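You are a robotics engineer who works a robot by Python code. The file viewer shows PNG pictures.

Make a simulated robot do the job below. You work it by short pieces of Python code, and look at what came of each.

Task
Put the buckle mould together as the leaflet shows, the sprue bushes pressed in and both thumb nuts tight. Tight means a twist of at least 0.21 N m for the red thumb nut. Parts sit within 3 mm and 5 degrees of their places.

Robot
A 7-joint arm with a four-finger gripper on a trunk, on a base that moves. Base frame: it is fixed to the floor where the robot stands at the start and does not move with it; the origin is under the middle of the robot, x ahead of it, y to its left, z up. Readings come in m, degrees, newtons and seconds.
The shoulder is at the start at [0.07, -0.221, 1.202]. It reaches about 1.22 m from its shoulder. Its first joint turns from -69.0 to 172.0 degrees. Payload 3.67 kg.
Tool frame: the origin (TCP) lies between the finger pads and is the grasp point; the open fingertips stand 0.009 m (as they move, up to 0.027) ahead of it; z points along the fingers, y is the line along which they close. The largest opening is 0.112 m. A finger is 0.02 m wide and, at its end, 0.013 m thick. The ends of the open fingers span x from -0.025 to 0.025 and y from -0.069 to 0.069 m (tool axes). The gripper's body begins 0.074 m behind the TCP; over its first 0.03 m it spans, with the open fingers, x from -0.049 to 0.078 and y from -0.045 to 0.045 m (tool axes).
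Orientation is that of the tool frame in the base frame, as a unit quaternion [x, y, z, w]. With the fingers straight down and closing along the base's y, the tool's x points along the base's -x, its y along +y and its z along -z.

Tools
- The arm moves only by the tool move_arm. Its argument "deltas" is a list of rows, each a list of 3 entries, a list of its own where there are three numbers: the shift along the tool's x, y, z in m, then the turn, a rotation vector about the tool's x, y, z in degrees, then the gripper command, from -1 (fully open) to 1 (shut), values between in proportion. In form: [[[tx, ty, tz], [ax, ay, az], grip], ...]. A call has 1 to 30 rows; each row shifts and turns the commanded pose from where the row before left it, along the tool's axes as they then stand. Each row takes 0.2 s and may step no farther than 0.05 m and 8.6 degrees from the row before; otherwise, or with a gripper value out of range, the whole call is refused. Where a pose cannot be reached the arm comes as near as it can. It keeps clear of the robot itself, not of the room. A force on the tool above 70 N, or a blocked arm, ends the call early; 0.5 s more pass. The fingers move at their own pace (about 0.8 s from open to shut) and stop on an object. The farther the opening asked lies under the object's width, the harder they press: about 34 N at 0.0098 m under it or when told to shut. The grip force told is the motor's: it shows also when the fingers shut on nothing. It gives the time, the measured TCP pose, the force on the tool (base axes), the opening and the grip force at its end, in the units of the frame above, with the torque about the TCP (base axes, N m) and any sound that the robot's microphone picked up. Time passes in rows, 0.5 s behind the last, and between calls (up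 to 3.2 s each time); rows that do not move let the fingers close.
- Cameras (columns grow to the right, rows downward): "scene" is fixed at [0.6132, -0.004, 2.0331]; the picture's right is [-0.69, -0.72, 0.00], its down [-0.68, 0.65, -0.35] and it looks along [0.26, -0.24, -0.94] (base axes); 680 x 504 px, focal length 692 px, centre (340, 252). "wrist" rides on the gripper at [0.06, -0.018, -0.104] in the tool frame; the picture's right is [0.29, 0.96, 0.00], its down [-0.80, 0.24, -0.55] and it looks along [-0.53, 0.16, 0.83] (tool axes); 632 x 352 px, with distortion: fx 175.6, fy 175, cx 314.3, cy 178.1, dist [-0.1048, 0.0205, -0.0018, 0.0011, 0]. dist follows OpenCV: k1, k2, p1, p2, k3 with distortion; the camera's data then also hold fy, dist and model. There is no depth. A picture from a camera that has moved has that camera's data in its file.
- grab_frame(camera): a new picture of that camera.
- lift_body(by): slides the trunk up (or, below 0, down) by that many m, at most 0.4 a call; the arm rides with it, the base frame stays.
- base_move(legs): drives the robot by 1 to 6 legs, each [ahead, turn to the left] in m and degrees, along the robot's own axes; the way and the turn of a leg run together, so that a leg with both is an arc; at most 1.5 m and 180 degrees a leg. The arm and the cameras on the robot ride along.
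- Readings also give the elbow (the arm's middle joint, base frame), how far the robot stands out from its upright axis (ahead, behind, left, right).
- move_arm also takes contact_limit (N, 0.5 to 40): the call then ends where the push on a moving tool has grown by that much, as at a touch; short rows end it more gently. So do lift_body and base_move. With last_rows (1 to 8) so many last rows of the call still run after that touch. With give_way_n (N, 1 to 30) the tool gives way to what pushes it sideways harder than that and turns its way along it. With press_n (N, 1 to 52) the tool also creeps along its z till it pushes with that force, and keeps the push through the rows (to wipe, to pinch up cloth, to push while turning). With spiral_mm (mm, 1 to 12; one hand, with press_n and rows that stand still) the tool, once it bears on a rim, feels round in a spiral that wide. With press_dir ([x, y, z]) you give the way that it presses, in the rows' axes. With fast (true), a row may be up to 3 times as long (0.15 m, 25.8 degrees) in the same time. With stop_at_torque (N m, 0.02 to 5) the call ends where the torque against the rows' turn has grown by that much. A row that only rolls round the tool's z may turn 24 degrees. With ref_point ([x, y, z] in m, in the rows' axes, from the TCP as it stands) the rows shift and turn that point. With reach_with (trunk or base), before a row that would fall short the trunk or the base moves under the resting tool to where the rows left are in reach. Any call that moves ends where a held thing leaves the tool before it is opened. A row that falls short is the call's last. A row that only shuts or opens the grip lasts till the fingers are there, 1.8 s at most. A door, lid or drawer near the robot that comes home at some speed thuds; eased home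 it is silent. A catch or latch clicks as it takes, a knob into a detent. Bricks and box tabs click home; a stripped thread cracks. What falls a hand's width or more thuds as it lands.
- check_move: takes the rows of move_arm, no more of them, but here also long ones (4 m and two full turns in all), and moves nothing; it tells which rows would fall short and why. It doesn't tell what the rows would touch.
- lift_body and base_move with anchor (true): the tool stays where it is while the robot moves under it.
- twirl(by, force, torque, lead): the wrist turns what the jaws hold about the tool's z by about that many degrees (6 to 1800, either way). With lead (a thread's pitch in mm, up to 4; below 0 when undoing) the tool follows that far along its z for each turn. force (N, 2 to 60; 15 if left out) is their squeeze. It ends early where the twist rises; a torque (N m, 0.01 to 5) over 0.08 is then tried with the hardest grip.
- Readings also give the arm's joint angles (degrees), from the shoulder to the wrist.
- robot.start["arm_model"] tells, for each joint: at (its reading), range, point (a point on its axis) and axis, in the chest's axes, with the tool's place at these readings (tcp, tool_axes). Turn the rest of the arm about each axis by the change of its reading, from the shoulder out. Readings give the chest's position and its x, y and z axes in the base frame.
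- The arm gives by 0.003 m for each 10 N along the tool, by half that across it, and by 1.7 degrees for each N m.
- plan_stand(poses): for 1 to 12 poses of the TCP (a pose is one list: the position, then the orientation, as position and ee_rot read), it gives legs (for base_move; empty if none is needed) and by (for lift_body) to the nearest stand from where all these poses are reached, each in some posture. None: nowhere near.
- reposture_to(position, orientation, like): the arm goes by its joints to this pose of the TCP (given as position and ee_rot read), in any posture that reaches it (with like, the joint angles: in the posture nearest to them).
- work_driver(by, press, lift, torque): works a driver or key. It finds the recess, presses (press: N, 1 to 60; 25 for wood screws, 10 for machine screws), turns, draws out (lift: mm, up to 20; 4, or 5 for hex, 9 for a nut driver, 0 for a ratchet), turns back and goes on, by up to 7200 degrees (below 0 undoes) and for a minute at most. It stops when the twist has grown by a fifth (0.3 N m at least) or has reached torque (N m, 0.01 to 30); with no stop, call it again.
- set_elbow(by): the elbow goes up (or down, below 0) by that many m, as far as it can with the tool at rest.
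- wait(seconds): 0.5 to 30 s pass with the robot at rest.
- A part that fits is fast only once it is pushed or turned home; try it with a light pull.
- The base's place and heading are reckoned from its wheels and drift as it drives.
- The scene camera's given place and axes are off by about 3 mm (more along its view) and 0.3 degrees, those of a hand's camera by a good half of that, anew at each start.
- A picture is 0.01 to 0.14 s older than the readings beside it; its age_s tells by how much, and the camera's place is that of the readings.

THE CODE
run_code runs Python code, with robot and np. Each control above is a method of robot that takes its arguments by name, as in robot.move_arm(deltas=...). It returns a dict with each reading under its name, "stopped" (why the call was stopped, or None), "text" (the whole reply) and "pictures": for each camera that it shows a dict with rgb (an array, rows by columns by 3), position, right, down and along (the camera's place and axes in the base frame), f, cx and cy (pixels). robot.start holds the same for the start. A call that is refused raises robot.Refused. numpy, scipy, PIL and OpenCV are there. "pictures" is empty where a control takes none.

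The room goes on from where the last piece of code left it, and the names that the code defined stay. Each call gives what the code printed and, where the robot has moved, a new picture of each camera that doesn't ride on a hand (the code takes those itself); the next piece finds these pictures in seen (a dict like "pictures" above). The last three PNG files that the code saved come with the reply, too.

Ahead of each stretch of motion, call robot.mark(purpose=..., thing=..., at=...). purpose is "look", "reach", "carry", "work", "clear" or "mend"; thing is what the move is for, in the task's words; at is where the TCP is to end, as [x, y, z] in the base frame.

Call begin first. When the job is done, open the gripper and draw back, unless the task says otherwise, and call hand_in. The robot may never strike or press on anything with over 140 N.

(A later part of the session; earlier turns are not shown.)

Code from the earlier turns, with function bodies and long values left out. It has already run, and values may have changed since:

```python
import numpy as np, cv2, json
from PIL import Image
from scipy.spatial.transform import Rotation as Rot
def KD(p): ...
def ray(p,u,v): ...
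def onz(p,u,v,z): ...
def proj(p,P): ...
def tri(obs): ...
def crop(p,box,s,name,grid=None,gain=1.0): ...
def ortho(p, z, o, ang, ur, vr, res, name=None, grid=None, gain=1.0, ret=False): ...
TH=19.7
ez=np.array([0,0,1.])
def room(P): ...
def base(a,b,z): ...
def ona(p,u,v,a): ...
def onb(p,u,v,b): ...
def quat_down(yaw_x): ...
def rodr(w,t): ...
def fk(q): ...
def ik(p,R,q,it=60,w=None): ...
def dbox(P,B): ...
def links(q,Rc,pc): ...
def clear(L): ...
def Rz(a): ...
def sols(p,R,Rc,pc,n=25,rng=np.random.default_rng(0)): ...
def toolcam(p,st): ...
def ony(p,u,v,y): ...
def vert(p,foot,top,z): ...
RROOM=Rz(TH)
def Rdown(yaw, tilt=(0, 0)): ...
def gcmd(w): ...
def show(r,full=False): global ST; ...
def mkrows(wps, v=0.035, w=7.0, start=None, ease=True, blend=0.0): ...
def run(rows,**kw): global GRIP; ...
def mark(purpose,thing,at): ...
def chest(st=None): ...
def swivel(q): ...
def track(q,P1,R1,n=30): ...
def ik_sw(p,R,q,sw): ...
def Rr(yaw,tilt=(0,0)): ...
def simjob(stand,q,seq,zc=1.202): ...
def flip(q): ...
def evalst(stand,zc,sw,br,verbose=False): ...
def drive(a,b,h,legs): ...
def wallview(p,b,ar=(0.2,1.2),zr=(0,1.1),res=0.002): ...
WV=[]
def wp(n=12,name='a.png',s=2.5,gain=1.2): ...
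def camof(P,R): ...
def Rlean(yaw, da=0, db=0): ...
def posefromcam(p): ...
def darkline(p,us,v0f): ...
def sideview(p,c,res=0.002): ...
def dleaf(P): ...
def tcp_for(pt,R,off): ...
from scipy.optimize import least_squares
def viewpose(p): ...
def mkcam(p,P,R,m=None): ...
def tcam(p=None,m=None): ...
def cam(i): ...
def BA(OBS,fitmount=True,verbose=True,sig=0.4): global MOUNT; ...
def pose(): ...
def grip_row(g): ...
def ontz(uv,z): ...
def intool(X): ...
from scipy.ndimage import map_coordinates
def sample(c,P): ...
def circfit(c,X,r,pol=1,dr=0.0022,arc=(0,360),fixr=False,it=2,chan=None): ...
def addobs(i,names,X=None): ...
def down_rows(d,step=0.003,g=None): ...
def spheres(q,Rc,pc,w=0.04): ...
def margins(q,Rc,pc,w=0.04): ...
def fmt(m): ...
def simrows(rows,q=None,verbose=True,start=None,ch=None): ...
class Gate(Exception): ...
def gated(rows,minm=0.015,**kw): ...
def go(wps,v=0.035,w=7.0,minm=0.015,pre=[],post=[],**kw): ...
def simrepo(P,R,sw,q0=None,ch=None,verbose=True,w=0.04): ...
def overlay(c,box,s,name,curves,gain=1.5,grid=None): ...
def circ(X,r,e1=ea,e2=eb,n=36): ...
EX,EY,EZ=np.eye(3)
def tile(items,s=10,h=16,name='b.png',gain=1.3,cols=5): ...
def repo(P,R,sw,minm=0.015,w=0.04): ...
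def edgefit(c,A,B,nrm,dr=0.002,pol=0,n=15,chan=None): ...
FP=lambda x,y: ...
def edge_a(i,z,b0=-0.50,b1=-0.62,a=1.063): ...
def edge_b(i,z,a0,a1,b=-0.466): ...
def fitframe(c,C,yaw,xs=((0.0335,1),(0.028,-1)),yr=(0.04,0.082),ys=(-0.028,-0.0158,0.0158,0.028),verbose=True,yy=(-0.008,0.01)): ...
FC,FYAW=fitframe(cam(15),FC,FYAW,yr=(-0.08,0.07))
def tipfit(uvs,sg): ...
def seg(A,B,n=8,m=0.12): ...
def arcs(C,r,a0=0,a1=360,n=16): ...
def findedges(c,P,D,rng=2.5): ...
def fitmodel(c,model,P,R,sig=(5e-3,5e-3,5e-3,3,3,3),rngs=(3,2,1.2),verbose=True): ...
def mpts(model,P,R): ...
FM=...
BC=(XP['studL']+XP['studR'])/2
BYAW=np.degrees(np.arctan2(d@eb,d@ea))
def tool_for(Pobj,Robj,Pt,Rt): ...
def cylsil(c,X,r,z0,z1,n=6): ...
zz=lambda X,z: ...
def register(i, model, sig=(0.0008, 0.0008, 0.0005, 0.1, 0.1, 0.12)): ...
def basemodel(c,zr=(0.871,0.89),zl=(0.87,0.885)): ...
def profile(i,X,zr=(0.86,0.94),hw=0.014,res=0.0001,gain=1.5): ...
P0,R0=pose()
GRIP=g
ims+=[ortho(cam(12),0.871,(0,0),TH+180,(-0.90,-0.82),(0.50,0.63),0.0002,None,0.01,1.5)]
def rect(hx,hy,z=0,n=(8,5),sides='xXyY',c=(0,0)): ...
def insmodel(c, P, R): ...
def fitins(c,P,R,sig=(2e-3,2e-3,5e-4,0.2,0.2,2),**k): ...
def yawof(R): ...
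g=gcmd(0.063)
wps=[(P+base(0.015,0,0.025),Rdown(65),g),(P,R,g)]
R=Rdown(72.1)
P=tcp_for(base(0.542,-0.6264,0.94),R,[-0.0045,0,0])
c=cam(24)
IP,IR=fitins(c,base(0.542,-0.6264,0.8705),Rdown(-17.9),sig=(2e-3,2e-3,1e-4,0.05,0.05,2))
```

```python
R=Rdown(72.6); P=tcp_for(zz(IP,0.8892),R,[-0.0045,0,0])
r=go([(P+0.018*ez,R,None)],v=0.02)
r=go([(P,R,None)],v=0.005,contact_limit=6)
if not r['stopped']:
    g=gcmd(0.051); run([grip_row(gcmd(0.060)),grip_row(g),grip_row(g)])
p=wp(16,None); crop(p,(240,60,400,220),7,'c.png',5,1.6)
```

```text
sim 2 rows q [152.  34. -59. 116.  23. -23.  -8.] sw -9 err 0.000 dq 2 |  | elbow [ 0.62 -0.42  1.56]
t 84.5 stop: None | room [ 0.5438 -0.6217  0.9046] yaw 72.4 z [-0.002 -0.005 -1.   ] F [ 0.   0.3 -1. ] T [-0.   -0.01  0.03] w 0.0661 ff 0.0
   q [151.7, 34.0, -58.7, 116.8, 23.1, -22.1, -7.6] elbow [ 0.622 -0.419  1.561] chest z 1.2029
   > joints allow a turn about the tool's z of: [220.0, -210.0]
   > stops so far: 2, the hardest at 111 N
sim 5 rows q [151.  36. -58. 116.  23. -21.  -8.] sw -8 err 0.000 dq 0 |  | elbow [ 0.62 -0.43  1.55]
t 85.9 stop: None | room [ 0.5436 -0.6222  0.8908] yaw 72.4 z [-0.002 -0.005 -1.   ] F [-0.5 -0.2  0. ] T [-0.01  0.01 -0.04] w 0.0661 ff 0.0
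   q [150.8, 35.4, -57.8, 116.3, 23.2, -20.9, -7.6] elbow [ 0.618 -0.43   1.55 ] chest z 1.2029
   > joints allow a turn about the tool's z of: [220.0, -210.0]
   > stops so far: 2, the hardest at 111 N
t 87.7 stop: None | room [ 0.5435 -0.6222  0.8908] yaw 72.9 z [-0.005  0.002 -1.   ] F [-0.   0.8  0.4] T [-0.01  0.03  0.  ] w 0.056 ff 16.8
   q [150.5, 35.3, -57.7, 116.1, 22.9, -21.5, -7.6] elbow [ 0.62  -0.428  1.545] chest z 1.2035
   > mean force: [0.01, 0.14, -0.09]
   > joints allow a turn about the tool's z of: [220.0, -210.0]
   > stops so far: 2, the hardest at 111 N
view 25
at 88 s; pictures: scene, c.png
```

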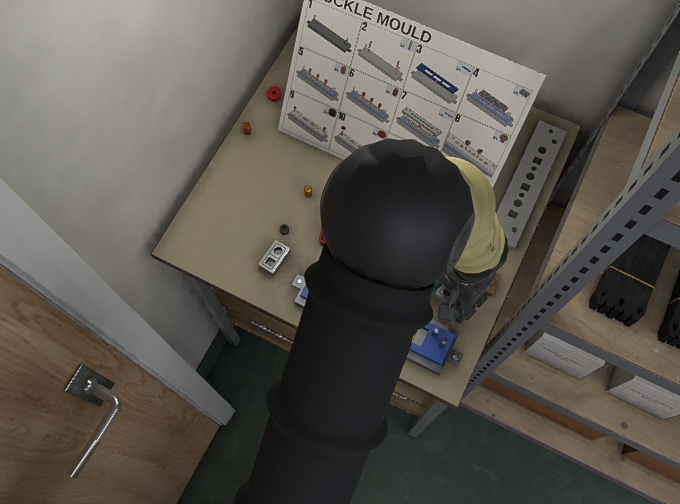

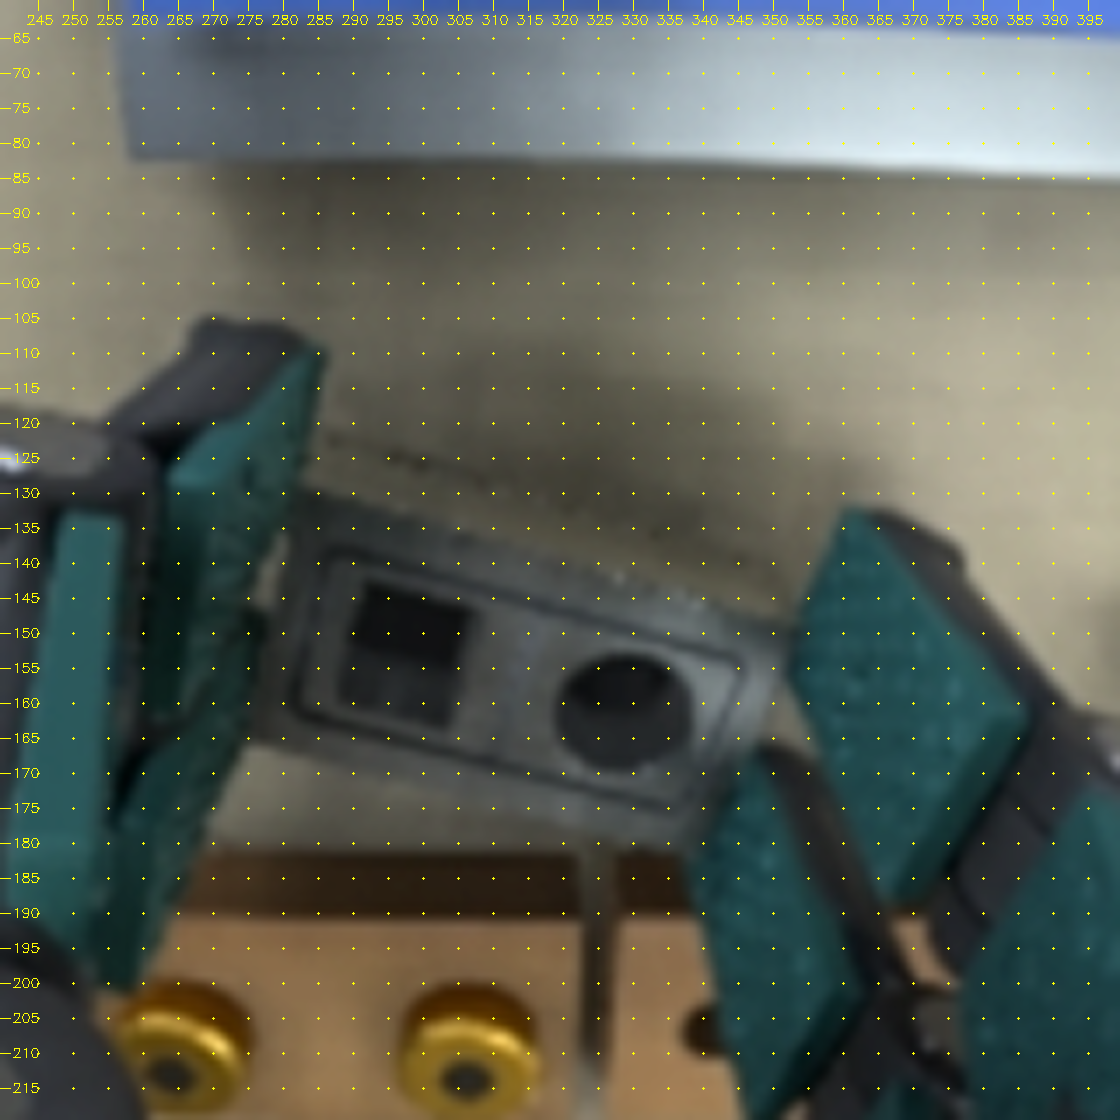

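```python
def insmodel(c,P,R,outer=True):
    o=R.inv().apply(np.array(c['position'])-P); m=arcs([0.0125,0,0],0.0076,n=16)+rect(0.0072,0.0072,0,(4,4),c=(-0.0125,0))
    hx,hy=0.0281,0.0161
    if outer:
        for s,out in(('x',o[0]<-hx),('X',o[0]>hx),('y',o[1]<-hy),('Y',o[1]>hy)):
            if not out and (outer is True or s in outer): m+=rect(hx,hy,0.001,sides=s)
    return m
def fitins(c,P,R,sig=(2e-3,2e-3,5e-4,0.2,0.2,2),outer=True,**k): return fitmodel(c,insmodel(c,P,R,outer),P,R,sig=sig,rngs=(2,1.2),**k)
P0,R0=pose(); IPt0=intool(zz(IP,0.8705)); IRt0=Rot.from_rotvec([0,0,np.pi/2]); print(IPt0)
FCW=zz(BC,0.882); FRW=Rdown(BYAW)
P,R=tool_for(zz(BC,0.882+0.022+0.006),FRW,IPt0,IRt0); print(room(P),yawof(R))
mark('carry','cavity insert',P-0.02*ez)
go([(P0+0.025*ez,None,None),(base(0.60,-0.605,0.945),Rdown(80),None),(P+base(-0.005,-0.012,0.008),R,None),(P,R,None)],v=[0.015,0.03,0.03,0.012])
p=wp(20,None); t=tcam(p)
IPt,IRt=fitins(t,IPt0,IRt0,sig=(2e-3,1e-3,5e-4,1,0.2,1),outer='yY'); print(IPt)
c=cam(26)
def framemodel(c,P,R,wins=(0,1,2),rails=True):
    o=R.inv().apply(np.array(c['position'])-P); m=[]
    if rails:
        for y in(-0.028,0.028): m+=seg([-0.125,y,0],[-0.045,y,0],8,0)+seg([0.045,y,0],[0.125,y,0],8,0)
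    for k in wins: m+=rect(0.0281,0.016,0,(6,5),c=((k-1)*0.0617,0))
    return m
overlay(c,(160,30,480,230),5,'a.png',[(t,mpts(insmodel(t,IPt,IRt),IPt,IRt),(255,0,0)),(c,mpts(framemodel(c,FCW,FRW),FCW,FRW),(255,255,0))])
```

```text
[-0.0051  0.0002  0.0206]
[ 0.6481 -0.5302  0.9306] 88.98837533512535
sim 9 rows q [153.  25. -49. 129.  20. -16. -11.] sw -5 err 0.000 dq 3 |  | elbow [ 0.67 -0.37  1.6 ]
t 90.0 stop: None | room [ 0.6489 -0.5303  0.9315] yaw 88.9 z [ 0.008  0.003 -1.   ] F [ 0.3  0.2 -2.1] T [-0.   -0.01 -0.02] w 0.056 ff 16.9
   q [153.8, 25.3, -49.4, 129.0, 19.4, -16.4, -10.8] elbow [ 0.664 -0.365  1.605] chest z 1.2035
   > joints allow a turn about the tool's z of: [230.0, -220.0]
   > stops so far: 2, the hardest at 111 N
view 26
fit d mm [-0.27 -1.21 -0.44] deg [-1.17  0.03 -1.32] n 38 / 40 med px 0.21
[-0.0039 -0.0001  0.0201]
at 90 s; pictures: scene, a.png
```

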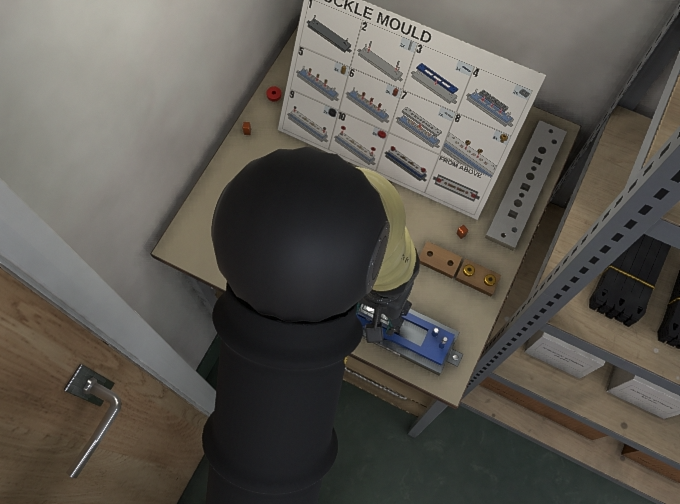

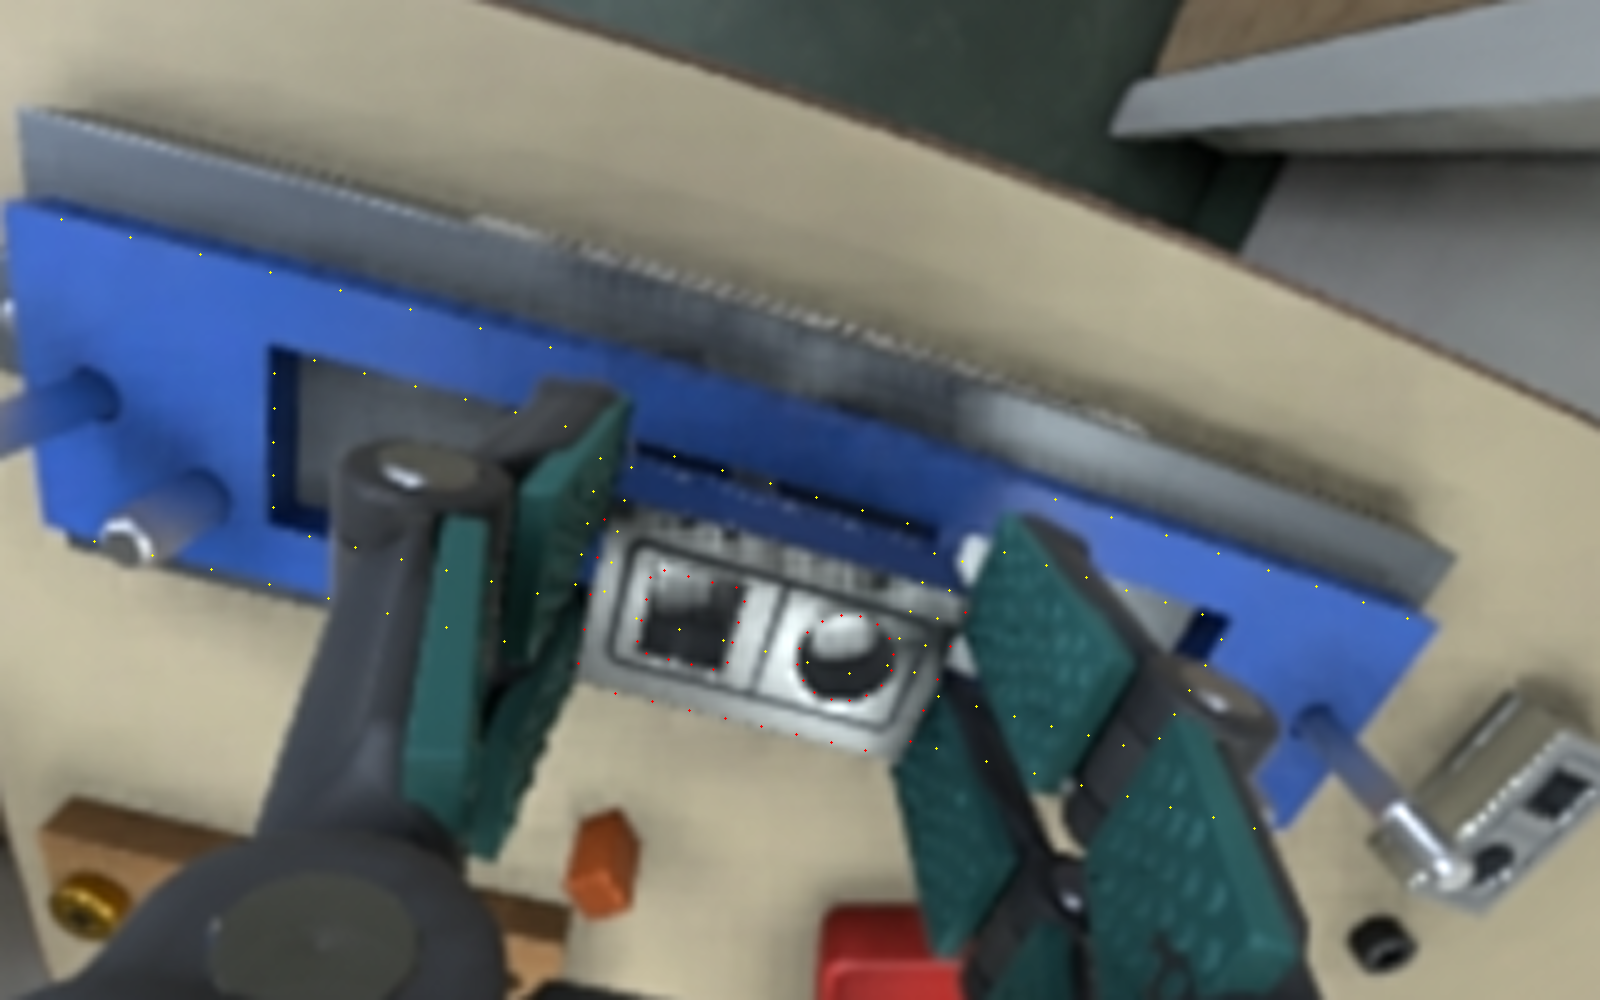

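```python
def findedges(c,P,D,rng=2.5,kind=None):
    uv=proj(c,P); tv=proj(c,P+1e-4*D)-uv; tv/=np.linalg.norm(tv,axis=1)[:,None]; nv=np.c_[-tv[:,1],tv[:,0]]
    ss=np.arange(-rng-1.5,rng+1.51,0.1); im=c['flt']; I=0
    for o in(-1,0,1):
        Q=uv[:,None,:]+ss[None,:,None]*nv[:,None,:]+o*tv[:,None,:]*0.7
        I=I+np.stack([map_coordinates(im[...,k],[Q[...,1],Q[...,0]],order=3,mode='nearest') for k in range(3)],-1)/3
    n=len(ss); G=np.linalg.norm(I[:,18:n-12]-I[:,12:n-18],axis=-1)/0.6
    if kind is not None and kind.any():
        g=I.mean(-1); Gr=(g[:,:n-30]+g[:,30:])/2-g[:,15:n-15]; G[kind]=Gr[kind]*2
    j=G.argmax(1); ok=(j>0)&(j<G.shape[1]-1)&(G.max(1)>3)&(uv[:,0]>2)&(uv[:,0]<629)&(uv[:,1]>2)&(uv[:,1]<349)
    return uv+ss[15:n-15][j][:,None]*nv,nv,ok
def fitmodel(c,model,P,R,sig=(5e-3,5e-3,5e-3,3,3,3),rngs=(3,2,1.2),verbose=True):
    global LASTRES
    M=np.array([m[0] for m in model]); D=np.array([m[1] for m in model]); kind=np.array([len(m)>2 for m in model]); sg=np.array(sig,float); sg[3:]=np.radians(sg[3:]); x=np.zeros(6); P=np.array(P,float)
    T=lambda x:(P+R.apply(x[:3]),R*Rot.from_rotvec(x[3:]))
    for rng in rngs:
        p_,r_=T(x); E,nv,ok=findedges(c,p_+r_.apply(M),r_.apply(D),rng,kind)
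        def f(x):
            p_,r_=T(x); e=(((proj(c,p_+r_.apply(M))-E)*nv).sum(1)/0.25)[ok]; e=np.sign(e)*np.sqrt(2*np.log1p(e*e/2))
            return np.r_[e*0.6,x/sg]
        s=least_squares(f,x,x_scale=1e-3); x=s.x
    p_,r_=T(x); LASTRES=np.where(ok,((proj(c,p_+r_.apply(M))-E)*nv).sum(1),np.nan)
    if verbose: print('fit d mm',(x[:3]*1e3).round(2),'deg',np.degrees(x[3:]).round(2),'n',ok.sum(),'/',len(ok),'med px %.2f'%np.nanmedian(np.abs(LASTRES)))
    return T(x)
def ridge(m): return [(a,d,1) for a,d in m]
def groove(hx=0.0232,hy=0.0112): return ridge(rect(hx,hy,0,(8,5))+seg([0,-hy,0],[0,hy,0],5))
def groovedims(c,P,R):
    fx,fy=R.apply(EX),R.apply(EY); out=[]
    for A,B,nr in(((-.018,-.011),(.018,-.011),fy),((-.018,.011),(.018,.011),fy),((-.023,-.007),(-.023,.007),fx),((.023,-.007),(.023,.007),fx),((0,-.007),(0,.007),fx)):
        A=P+A[0]*fx+A[1]*fy;B=P+B[0]*fx+B[1]*fy; rs=np.linspace(-.002,.002,41); I=sample(c,np.linspace(A,B,12)[:,None,:]+rs[None,:,None]*nr).mean((0,2)); out.append(((A+B)/2-P)@nr+rs[I.argmin()])
    return (np.array(out)*1e3).round(2)
print(groovedims(tcam(WV[26]),IPt0,IRt0),groovedims(tcam(WV[25]),IPt0,IRt0),groovedims(cam(24),zz(IP,.8705),IR),groovedims(cam(12),base(0.858,-0.5555,0.8705),Rdown(-96.2)))
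FV=seg([-0.0898,-0.016,0],[-0.0898,0.016,0],8)+seg([-0.088,-0.016,0],[-0.06,-0.016,0],8)+seg([-0.025,-0.016,0],[0.025,-0.016,0],8)+seg([0.0898,-0.016,0],[0.0898,-0.003,0],6)+seg([0.07,-0.016,0],[0.088,-0.016,0],6)+seg([0.1345,-0.028,0],[0.1345,-0.005,0],6)+seg([-0.1345,-0.028,0],[-0.1345,0.0,0],6)+seg([-0.11,0.028,0],[-0.075,0.028,0],6)+seg([-0.12,-0.028,0.014],[0.12,-0.028,0.014],16)
p_,r_=fitmodel(cam(26),FV,FCW,FRW,sig=(2e-3,2e-3,7e-4,0.15,0.15,0.3),rngs=(2,1.2)); print(room(p_),yawof(r_),LASTRES.round(1))
```

```text
[-11.2   9.4 -23.8  23.5  -0.3] [-11.1   9.4 -23.7  23.5  -2. ] [-10.1  10.1 -23.2  23.5   2. ] [-11.1   9.3 -23.1  23.4   0.1]
fit d mm [-1.   -0.79  0.32] deg [-0.11  0.02 -0.17] n 69 / 70 med px 0.23
[ 0.6472 -0.5345  0.8817] -0.8381225735641453 [-0.1 -0.3 -0.5 -0.6 -0.5 -0.6 -0.2 -0.1  0.1  0.3  0.3  0.2  0.3  0.1
  0.1  0.1  0.1  0.1  0.3  0.2  0.2 -0.1  0.   0.2  0.8  0.6  0.5  0.6
  0.7 -1.   0.4  0.2  0.1 -0.1 -0.1 -0.2  0.  -0.1 -0.1 -0.2 -0.1 -0.1
  0.5  0.6  0.2  0.3  0.5  0.2 -0.4 -0.3 -0.5 -0.5 -0.4 -0.4 -0.2 -0.1
 -0.2  0.1 -0.4 -0.1 -0.8 -0.1 -0.6 -0.3 -0.7  0.1 -0.3  0.2  0.   nan]
at 90 s; pictures: none, as the robot has not moved
```

```python
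GM=groove(0.0234,0.0102)
IPt,IRt=fitmodel(tcam(WV[26]),GM,IPt0,IRt0,sig=(2e-3,2e-3,3e-4,0.2,0.1,0.5),rngs=(2,1.2)); print(IPt)
def place_target(pw,rw,off,h,Pt,Rt):
    T=pw+rw.apply([off[0],off[1],0]); T[2]=h; return tool_for(T,Rdown(yawof(rw)),Pt,Rt)
P,R=place_target(p_,r_,(0,0),0.882+0.022+0.003,IPt,IRt); P0,R0=pose(); print((room(P-P0)*1e3).round(2),yawof(R),yawof(R0))
go([(P,R,None)],post=[grip_row(GRIP)]+down_rows(0.009,0.0025)+down_rows(0.013,0.003),contact_limit=6)
```

```text
fit d mm [-0.24 -0.93 -0.16] deg [-0.02  0.01  0.09] n 31 / 31 med px 0.09
[-0.0041 -0.      0.0204]
[-0.79  0.31 -3.91] 89.24736176736864 88.81114785388449
sim 11 rows q [152.  28. -48. 129.  19. -13. -11.] sw -4 err 0.000 dq 1 |  | elbow [ 0.66 -0.39  1.59]
t 92.7 stop: stopped in row 11: the force on the tool changed by as much as was asked; the commanded pose now lies on the row's line, as far along as the tool got | room [ 0.6468 -0.532   0.9102] yaw 89.3 z [-0.004 -0.001 -1.   ] F [ 1.1  1.2 -1.1] T [ 0.02 -0.05 -0.03] w 0.056 ff 16.9
   q [151.9, 27.1, -48.2, 128.8, 19.3, -13.9, -10.9] elbow [ 0.667 -0.379  1.59 ] chest z 1.2035
   > joints allow a turn about the tool's z of: [230.0, -230.0]
   > stops so far: 2, the hardest at 111 N
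   > stopped in row 11: the force on the tool changed by as much as was asked; the commanded pose now lies on the row's line, as far along as the tool got
at 93 s; pictures: scene
```

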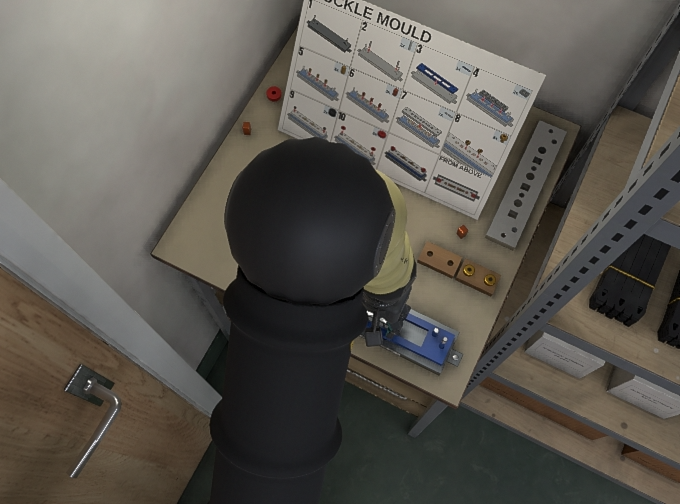

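```python
P0,R0=pose(); g=gcmd(0.064); GRIP=g
R=Rdown(83.8); P=base(0.858,-0.5555,0.935)
mark('reach','cavity insert',P-0.045*ez)
g2=gcmd(0.044)
go([(P0+0.03*ez,None,None),(base(0.69,-0.54,0.975),None,g2),(base(0.83,-0.552,0.975),R,None),(P+0.015*ez,R,None),(P,R,None)],v=[0.02,0.035,0.04,0.025,0.015],pre=[grip_row(g)])
p=wp(16,None); c=cam(27)
IP,IR=fitmodel(c,GM,base(0.858,-0.5555,0.8703),Rdown(-96.2),sig=(2e-3,2e-3,2e-4,0.05,0.05,2),rngs=(2,1.2)); print(room(IP),yawof(IR))
overlay(c,(100,20,420,220),5,'a.png',[(c,mpts(GM,IP,IR),(255,0,0))])
```

```text
sim 12 rows q [140.  11. -33. 118.  30. -26.   7.] sw -13 err 0.000 dq 3 | door 39 | elbow [ 0.84 -0.32  1.57]
t 95.7 stop: None | room [ 0.8574 -0.5542  0.935 ] yaw 83.8 z [ 0.002 -0.003 -1.   ] F [ 0.2 -0.2  1.4] T [-0.01 -0.01  0.02] w 0.0435 ff 0.2
   q [140.6, 11.4, -32.5, 117.8, 29.2, -25.7, 7.8] elbow [ 0.834 -0.312  1.579] chest z 1.2035
   > joints allow a turn about the tool's z of: [200.0, -260.0]
   > stops so far: 2, the hardest at 111 N
view 27
fit d mm [ 0.59  0.18 -0.01] deg [ 0.   -0.    0.12] n 31 / 31 med px 0.07
[ 0.8578 -0.5561  0.8703] -96.31653462313018
at 96 s; pictures: scene, a.png
```

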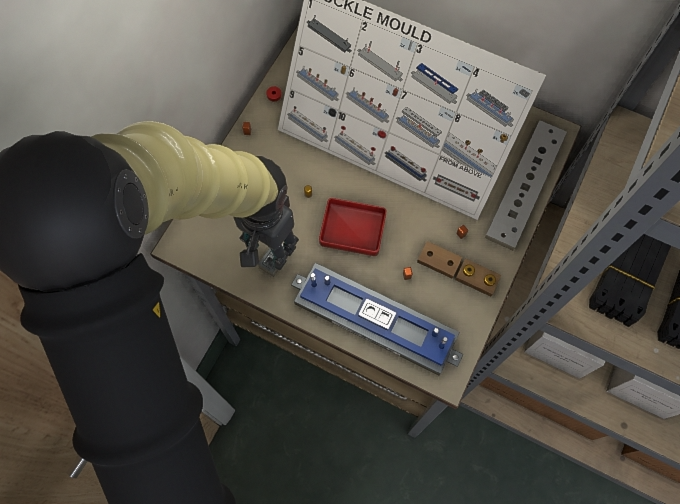

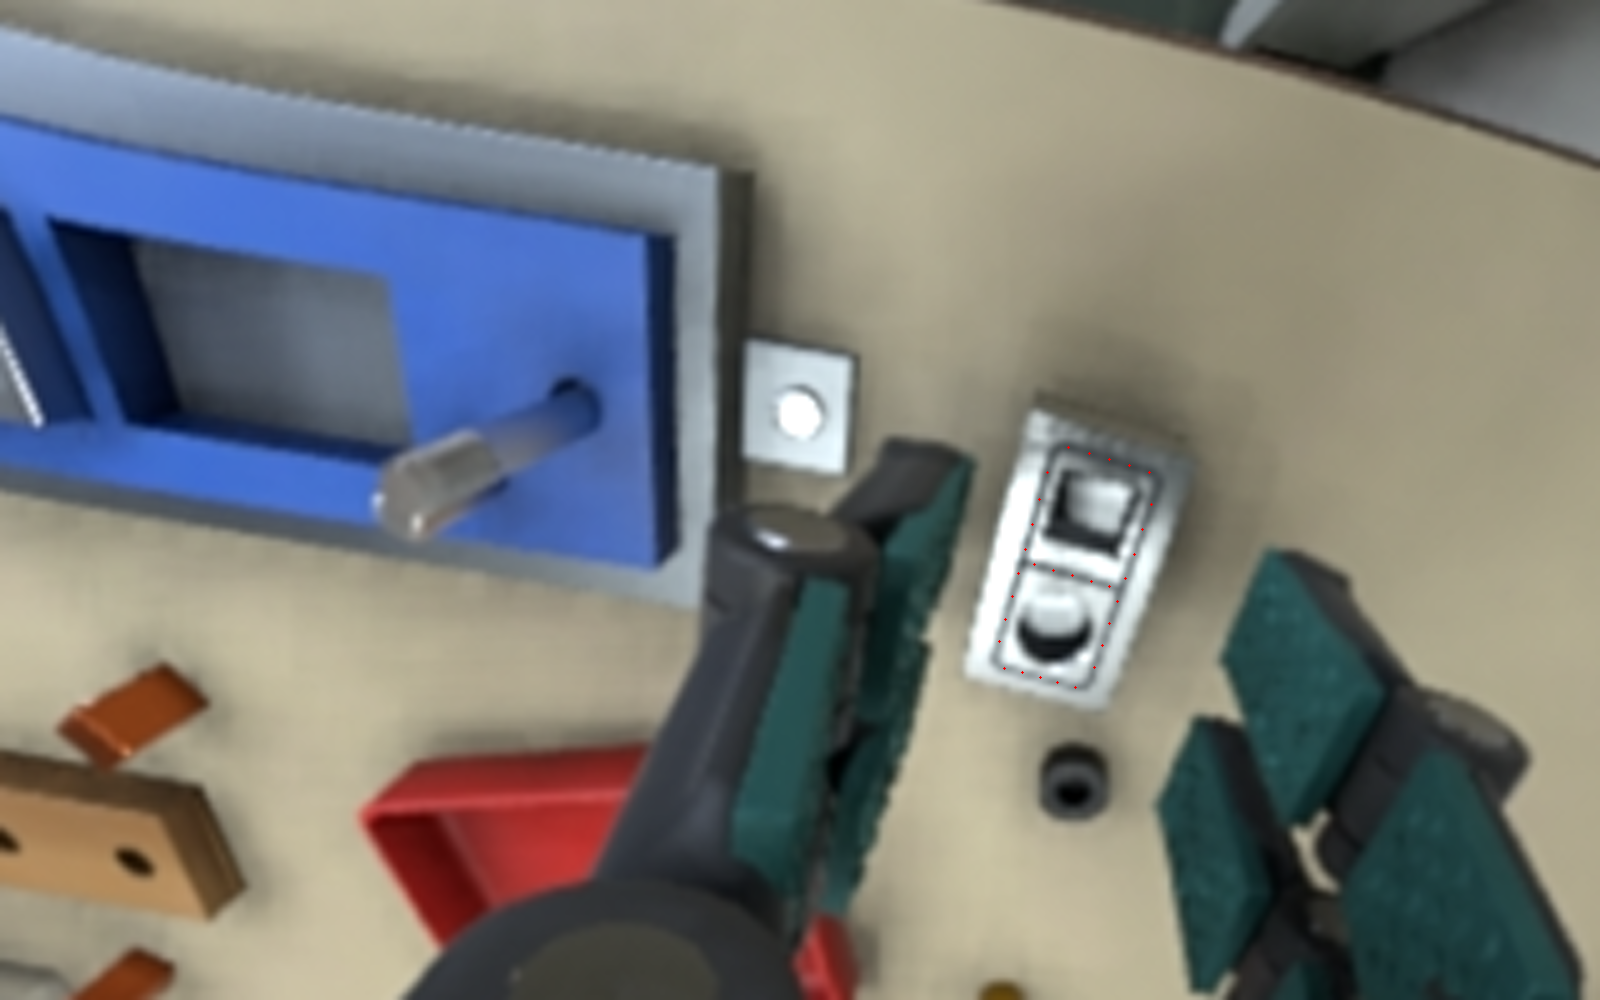

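```python
R=Rdown(yawof(IR)+180); P=zz(IP,0.8905)
r=go([(P+0.015*ez,R,None),(P,R,None)],v=[0.012,0.005])
g=gcmd(0.027); run([grip_row(gcmd(0.036)),grip_row(g),grip_row(g)])
p=wp(12,None); IRt0=Rot.from_rotvec([0,0,np.pi]); IPt0=intool(IP); print(IPt0)
IPt,IRt=fitmodel(tcam(p),GM,IPt0,IRt0,sig=(2e-3,2e-3,3e-4,0.2,0.1,0.5),rngs=(2,1.2)); print(IPt)
P0,R0=pose()
P,R=place_target(FCW,FRW,(-0.0617,0),0.882+0.022+0.008,IPt,IRt); print(room(P),yawof(R))
mark('carry','cavity insert',P-0.022*ez)
go([(P0+0.03*ez,None,None),(base(0.83,-0.575,0.975),Rdown(100),None),(base(0.72,-0.57,0.985),Rdown(140),None),(P+base(0.015,-0.005,0.022),Rdown(176),None),(P,R,None)],v=[0.018,0.03,0.035,0.03,0.012])
p=wp(20,None); c=cam(29); t=tcam(p)
IPt,IRt=fitmodel(t,GM,IPt,IRt,sig=(2e-3,2e-3,3e-4,0.2,0.1,0.5),rngs=(2,1.2))
overlay(c,(220,0,420,240),5,'a.png',[(t,mpts(GM,IPt,IRt),(255,0,0)),(c,mpts(framemodel(c,FCW,FRW),FCW,FRW),(255,255,0))])
```

```text
sim 7 rows q [137.  14. -30. 117.  30. -22.   7.] sw -11 err 0.000 dq 1 | door 41 | elbow [ 0.84 -0.35  1.55]
t 97.4 stop: None | room [ 0.8568 -0.5572  0.8914] yaw 83.8 z [ 0.002 -0.003 -1.   ] F [-0.3 -0.3 -0.4] T [-0.02  0.02 -0.02] w 0.0435 ff 0.0
   q [137.1, 14.6, -30.2, 116.9, 29.8, -21.6, 7.1] elbow [ 0.836 -0.348  1.544] chest z 1.2035
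   > joints allow a turn about the tool's z of: [200.0, -260.0]
   > stops so far: 2, the hardest at 111 N
t 98.5 stop: None | room [ 0.8569 -0.5569  0.8911] yaw 83.8 z [ 0.001 -0.002 -1.   ] F [-0.   0.5  0.4] T [-0.03  0.02 -0.02] w 0.032 ff 17.0
   q [137.1, 14.6, -30.2, 116.9, 29.8, -21.6, 7.1] elbow [ 0.836 -0.348  1.544] chest z 1.2034
   > mean force: [-0.33, 0.04, -0.05]
   > joints allow a turn about the tool's z of: [200.0, -260.0]
   > stops so far: 2, the hardest at 111 N
view 28
[0.0003 0.0005 0.0209]
fit d mm [0.43 0.41 0.04] deg [-0.   -0.01  0.02] n 31 / 31 med px 0.09
[-0.0002  0.0001  0.0209]
[ 0.5864 -0.5343  0.9329] 179.00950779058513
sim 19 rows q [168.  34. -56. 129. -27. -17. -65.] sw 8 err 0.000 dq 5 | door 42 | elbow [ 0.53 -0.37  1.6 ]
t 102.9 stop: None | room [ 0.5874 -0.5336  0.933 ] yaw 178.9 z [ 0.001  0.004 -1.   ] F [-0.6  0.1 -2.3] T [ 0.04  0.03 -0.02] w 0.032 ff 16.7
   q [167.7, 34.1, -55.8, 129.2, -26.1, -17.2, -65.2] elbow [ 0.532 -0.368  1.607] chest z 1.2041
   > joints allow a turn about the tool's z of: [330.0, -110.0]
   > stops so far: 2, the hardest at 111 N
view 29
fit d mm [0.03 0.02 0.06] deg [-0.01 -0.01 -0.05] n 30 / 31 med px 0.09
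at 103 s; pictures: scene, a.png
```

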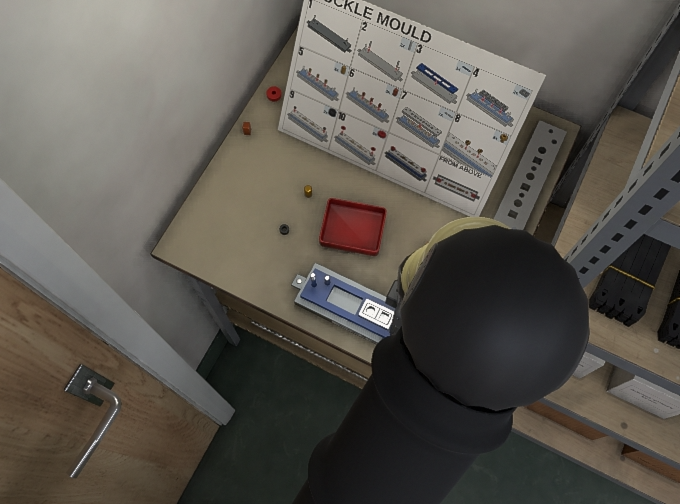

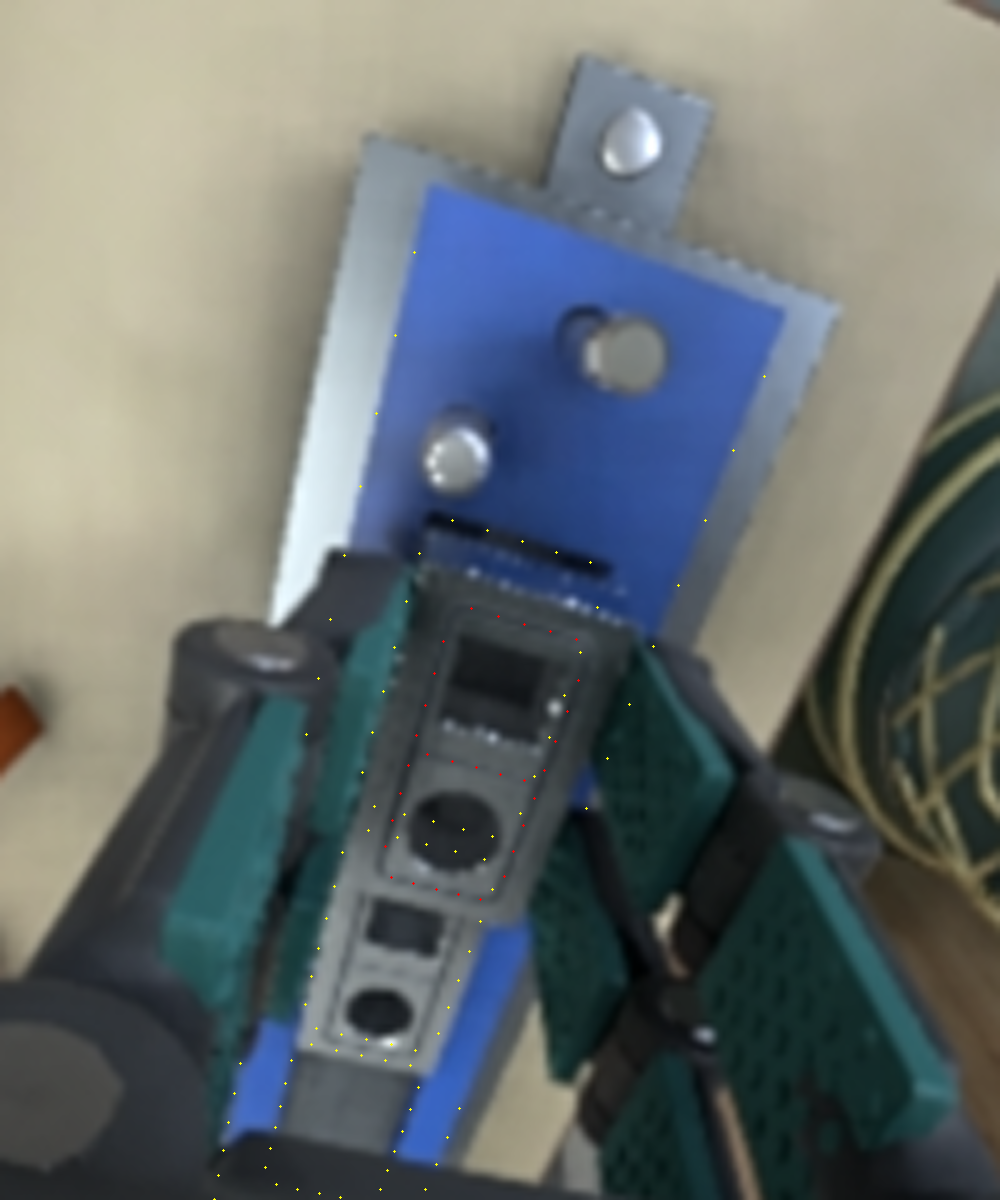

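```python
FV=seg([-0.0899,-0.014,0],[-0.0899,0.014,0],8)+seg([-0.1345,-0.028,0],[-0.1345,0.028,0],10)+seg([-0.132,0.028,0],[-0.09,0.028,0],8)+seg([-0.132,-0.028,0],[-0.085,-0.028,0],8)+seg([0.035,0.028,0],[0.06,0.028,0],5)+seg([0.01,-0.028,0],[0.07,-0.028,0],6)
p_,r_=fitmodel(c,FV,FCW,FRW,sig=(2e-3,2e-3,7e-4,0.15,0.15,0.3),rngs=(2.5,1.2)); print(room(p_),yawof(r_),LASTRES.round(1))
P,R=place_target(p_,r_,(-0.0618,0),0.882+0.022+0.003,IPt,IRt); P0,R0=pose(); d=room(P-P0); print((d*1e3).round(2),yawof(R),yawof(R0))
assert np.hypot(d[0],d[1])<0.003
go([(P,R,None)],post=[grip_row(GRIP)]+down_rows(0.009,0.0025)+down_rows(0.013,0.003),contact_limit=6)
```

```text
fit d mm [ 0.09 -0.1   0.43] deg [ 0.01  0.09 -0.11] n 43 / 45 med px 0.17
[ 0.6483 -0.5352  0.8816] -0.9016068833706573 [-0.9 -0.7 -0.7 -0.8 -0.8 -0.9 -0.8 -0.7  0.3  0.1  0.2  0.3  0.2  0.1
 -0.1 -0.1  0.2  0.1 -0.3 -0.4 -0.2  0.  -0.1  0.1  0.2  0.1  0.   0.1
 -0.1 -0.1 -0.1  0.1  0.1 -0.3  nan  nan -0.2 -0.6 -0.4  0.1  0.2  0.2
  0.2  0.1  0.1]
[-0.45 -0.37 -5.13] 179.0730512082608 178.8742431299274
sim 11 rows q [164.  36. -55. 129. -27. -14. -65.] sw 6 err 0.000 dq 1 |  | elbow [ 0.54 -0.39  1.59]
t 104.7 stop: stopped in row 7: the force on the tool changed by as much as was asked; the commanded pose now lies on the row's line, as far along as the tool got | room [ 0.5873 -0.535   0.9247] yaw 178.9 z [ 0.     0.002 -1.   ] F [-0.3  0.4 -2.4] T [-0.04  0.01 -0.05] w 0.032 ff 17.2
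   q [166.5, 34.9, -55.4, 129.0, -26.3, -16.1, -64.9] elbow [ 0.534 -0.378  1.598] chest z 1.2041
   > joints allow a turn about the tool's z of: [330.0, -120.0]
   > stops so far: 2, the hardest at 111 N
   > stopped in row 7: the force on the tool changed by as much as was asked; the commanded pose now lies on the row's line, as far along as the tool got
at 105 s; pictures: scene
```

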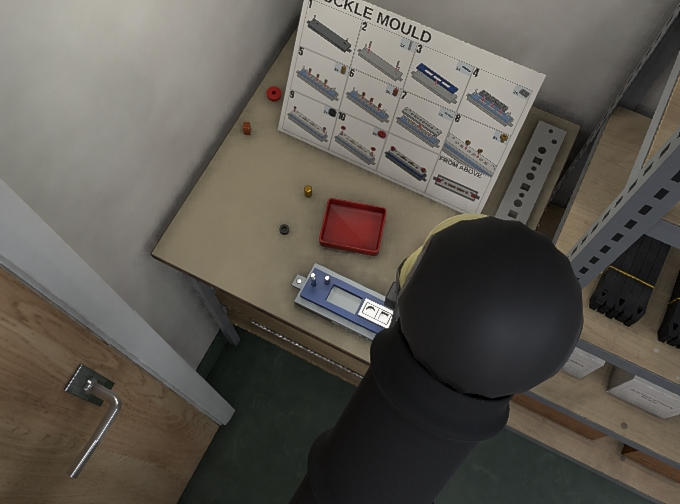

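```python
p=wp(20,None); c=cam(30); t=tcam(p)
IPt,IRt=fitmodel(t,GM,IPt,IRt,sig=(2e-3,2e-3,3e-4,0.2,0.3,0.5),rngs=(2,1.2))
FV2=FV[8:34]+FV[39:]
p_,r_=fitmodel(c,FV2,FCW,FRW,sig=(2e-3,2e-3,7e-4,0.15,0.15,0.3),rngs=(2.5,1.2)); P0,R0=pose()
print('insert in frame coords',(r_.inv().apply(P0+R0.apply(IPt)-p_)*1e3).round(2),yawof(R0*IRt)-yawof(r_))
# window dimensions from the clear view 23
c23=cam(23); pf,rf=fitmodel(c23,FM,zz(BC,0.882),Rdown(BYAW),sig=(2e-3,2e-3,2e-3,0.15,1,1),verbose=False)
for i,C0,yw in((15,FC,FYAW),(23,pf,BYAW)):
    pf,rf=fitmodel(cam(i),FM,C0,Rdown(yw),sig=(2e-3,2e-3,2e-4,0.1,.1,1),verbose=False); fx,fy=rf.apply(EX),rf.apply(EY)
    print(i,[round(float((x+edgefit(cam(i),pf+x*fx-0.01*fy,pf+x*fx+0.01*fy,fx,0.0015)[1])*1e3),2) for x in(-0.09,-0.0337,-0.028,0.028,0.0337,0.09)])
overlay(c,(270,20,400,170),8,'a.png',[(t,mpts(GM,IPt,IRt),(255,0,0)),(c,mpts(FV,p_,r_),(255,255,0))],gain=2)
```

```text
view 30
fit d mm [ 0.03 -0.    0.04] deg [-0.01 -0.04  0.02] n 30 / 31 med px 0.10
fit d mm [0.8  0.9  0.49] deg [-0.01  0.04 -0.03] n 31 / 32 med px 0.06
insert in frame coords [-61.29  -0.53 -21.1 ] -0.16850407580695415
15 [-89.48, -33.36, -28.13, 27.94, 33.38, 89.77]
23 [-89.44, -33.85, -28.03, 28.16, 34.73, 89.52]
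at 105 s; pictures: a.png
```

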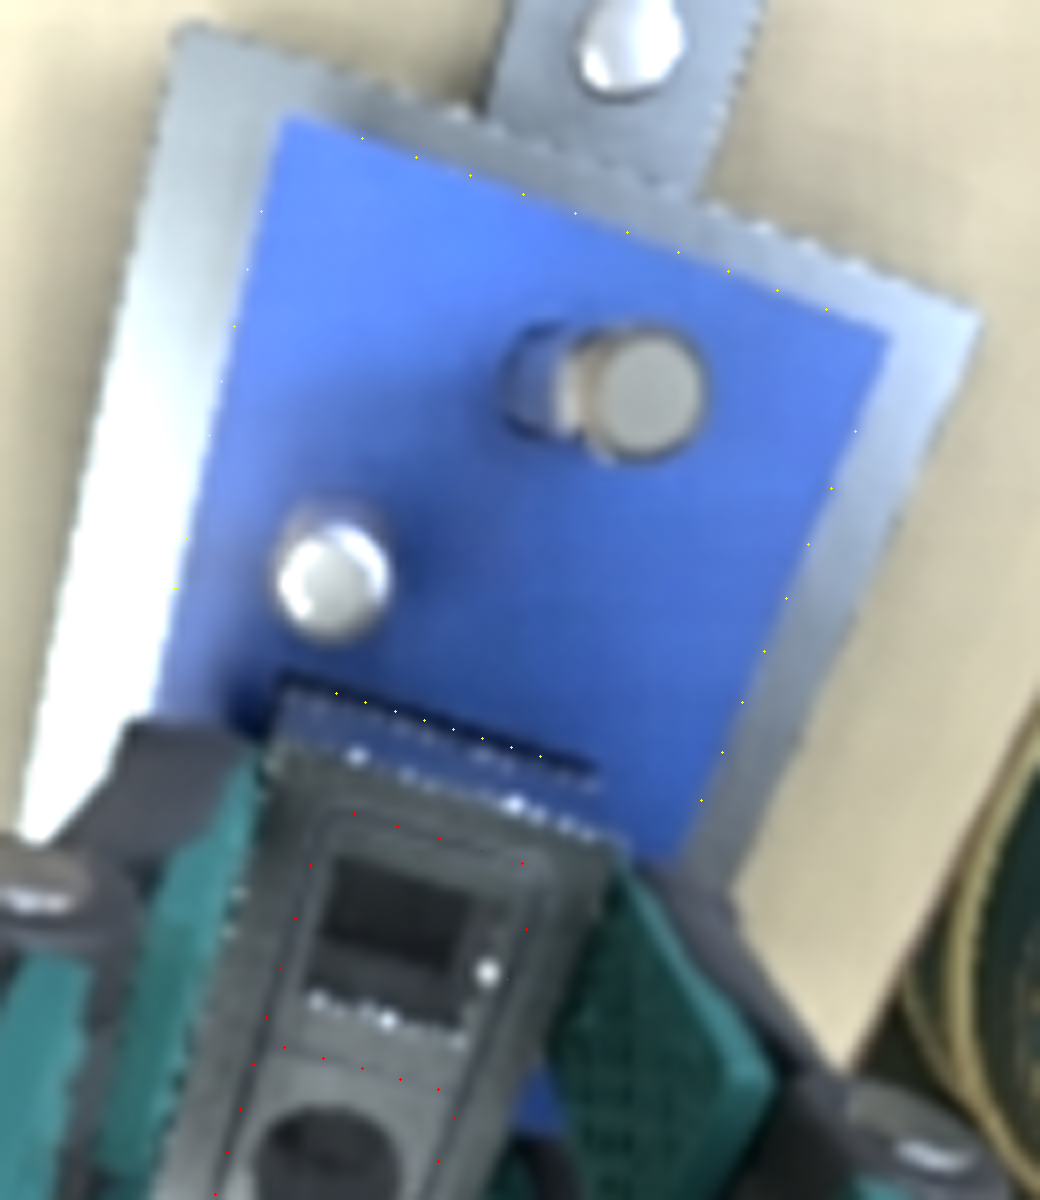

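```python
P0,R0=pose()
go([(P0+base(-0.0011,-0.0005,0.0008),None,None)],post=[grip_row(GRIP)]+down_rows(0.006,0.002)+down_rows(0.013,0.003),contact_limit=6)
```

```text
sim 10 rows q [164.  36. -55. 128. -27. -14. -65.] sw 6 err 0.000 dq 0 |  | elbow [ 0.54 -0.39  1.58]
t 106.1 stop: stopped in row 4: the force on the tool changed by as much as was asked; the commanded pose now lies on the row's line, as far along as the tool got | room [ 0.5855 -0.5335  0.9224] yaw 179.3 z [ 0.     0.002 -1.   ] F [ 0.2 -0.2 -1.9] T [-0.01  0.03  0.  ] w 0.032 ff 17.6
   q [166.6, 35.0, -55.5, 129.0, -26.5, -16.2, -65.2] elbow [ 0.531 -0.375  1.598] chest z 1.2041
   > joints allow a turn about the tool's z of: [330.0, -110.0]
   > stops so far: 2, the hardest at 111 N
   > stopped in row 4: the force on the tool changed by as much as was asked; the commanded pose now lies on the row's line, as far along as the tool got
at 106 s; pictures: scene
```

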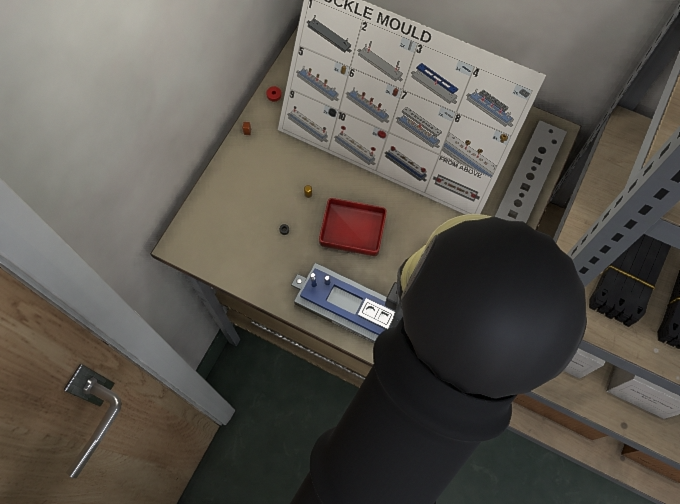

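```python
p=wp(20,None); c=cam(31); t=tcam(p)
IPt,IRt=fitmodel(t,GM,IPt,IRt,sig=(2e-3,2e-3,3e-4,0.2,0.3,0.5),rngs=(2,1.2))
p_,r_=fitmodel(c,FV2,FCW,FRW,sig=(2e-3,2e-3,1.5e-3,0.15,0.15,0.3),rngs=(2.5,1.2)); P0,R0=pose(); print(room(P0))
print('insert in frame coords',(r_.inv().apply(P0+R0.apply(IPt)-p_)*1e3).round(2),yawof(R0*IRt)-yawof(r_))
# the seated middle insert
GM2=ridge(seg([0.0234,-0.0102,0],[0.0234,0.0102,0],5)+seg([0,-0.0102,0],[0,0.0102,0],5)+seg([0.002,-0.0102,0],[0.022,-0.0102,0],5)+seg([0.002,0.0102,0],[0.022,0.0102,0],5))
pm,rm=fitmodel(c,GM2,zz(p_,p_[2]+0.008),r_,sig=(2e-3,2e-3,1e-4,0.05,0.05,0.3),rngs=(2,1.2)); print('middle',(r_.inv().apply(pm-p_)*1e3).round(2))
overlay(c,(270,20,400,170),8,'a.png',[(t,mpts(GM,IPt,IRt),(255,0,0)),(c,mpts(FV,p_,r_),(255,255,0))],gain=2)
```

```text
view 31
fit d mm [ 0.02 -0.01  0.03] deg [-0.01 -0.02 -0.05] n 30 / 31 med px 0.10
fit d mm [-0.17 -0.42  0.44] deg [-0.    0.02 -0.03] n 31 / 32 med px 0.09
[ 0.5859 -0.5335  0.9229]
insert in frame coords [-61.94  -0.37 -20.36] 0.33873993352460063
fit d mm [ 0.76 -0.24 -0.01] deg [ 0.    0.   -0.01] n 20 / 20 med px 0.11
middle [ 0.77 -0.24 -8.01]
at 106 s; pictures: a.png
```

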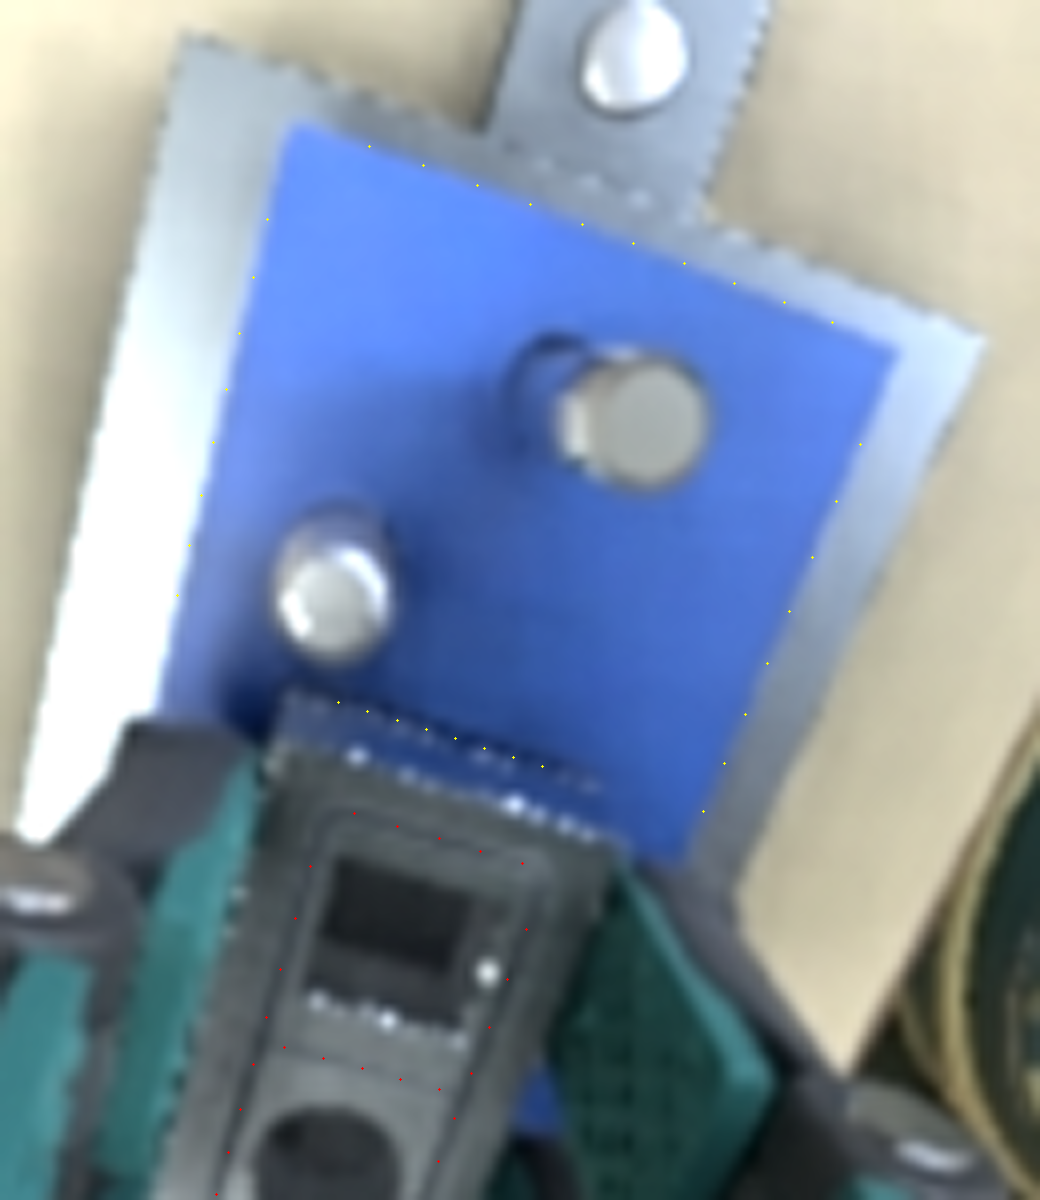

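```python
go([(P0+base(0.0001,-0.0005,0.0),Rdown(yawof(R0)-0.25),None)],post=[grip_row(GRIP)]+down_rows(0.0045,0.0015)+down_rows(0.013,0.003),contact_limit=10)
```

```text
sim 10 rows q [164.  36. -55. 129. -27. -14. -65.] sw 6 err 0.000 dq 0 |  | elbow [ 0.54 -0.39  1.58]
t 108.7 stop: stopped in row 10: the force on the tool changed by as much as was asked; the commanded pose now lies on the row's line, as far along as the tool got | room [ 0.5865 -0.5356  0.9116] yaw 178.8 z [-0.004  0.003 -1.   ] F [-0.1  0.4 -2. ] T [ 0.03 -0.02  0.02] w 0.032 ff 16.8
   q [165.3, 36.0, -55.2, 128.6, -26.5, -15.0, -64.8] elbow [ 0.534 -0.385  1.59 ] chest z 1.204
   > joints allow a turn about the tool's z of: [330.0, -120.0]
   > stops so far: 2, the hardest at 111 N
   > stopped in row 10: the force on the tool changed by as much as was asked; the commanded pose now lies on the row's line, as far along as the tool got
at 109 s; pictures: scene
```

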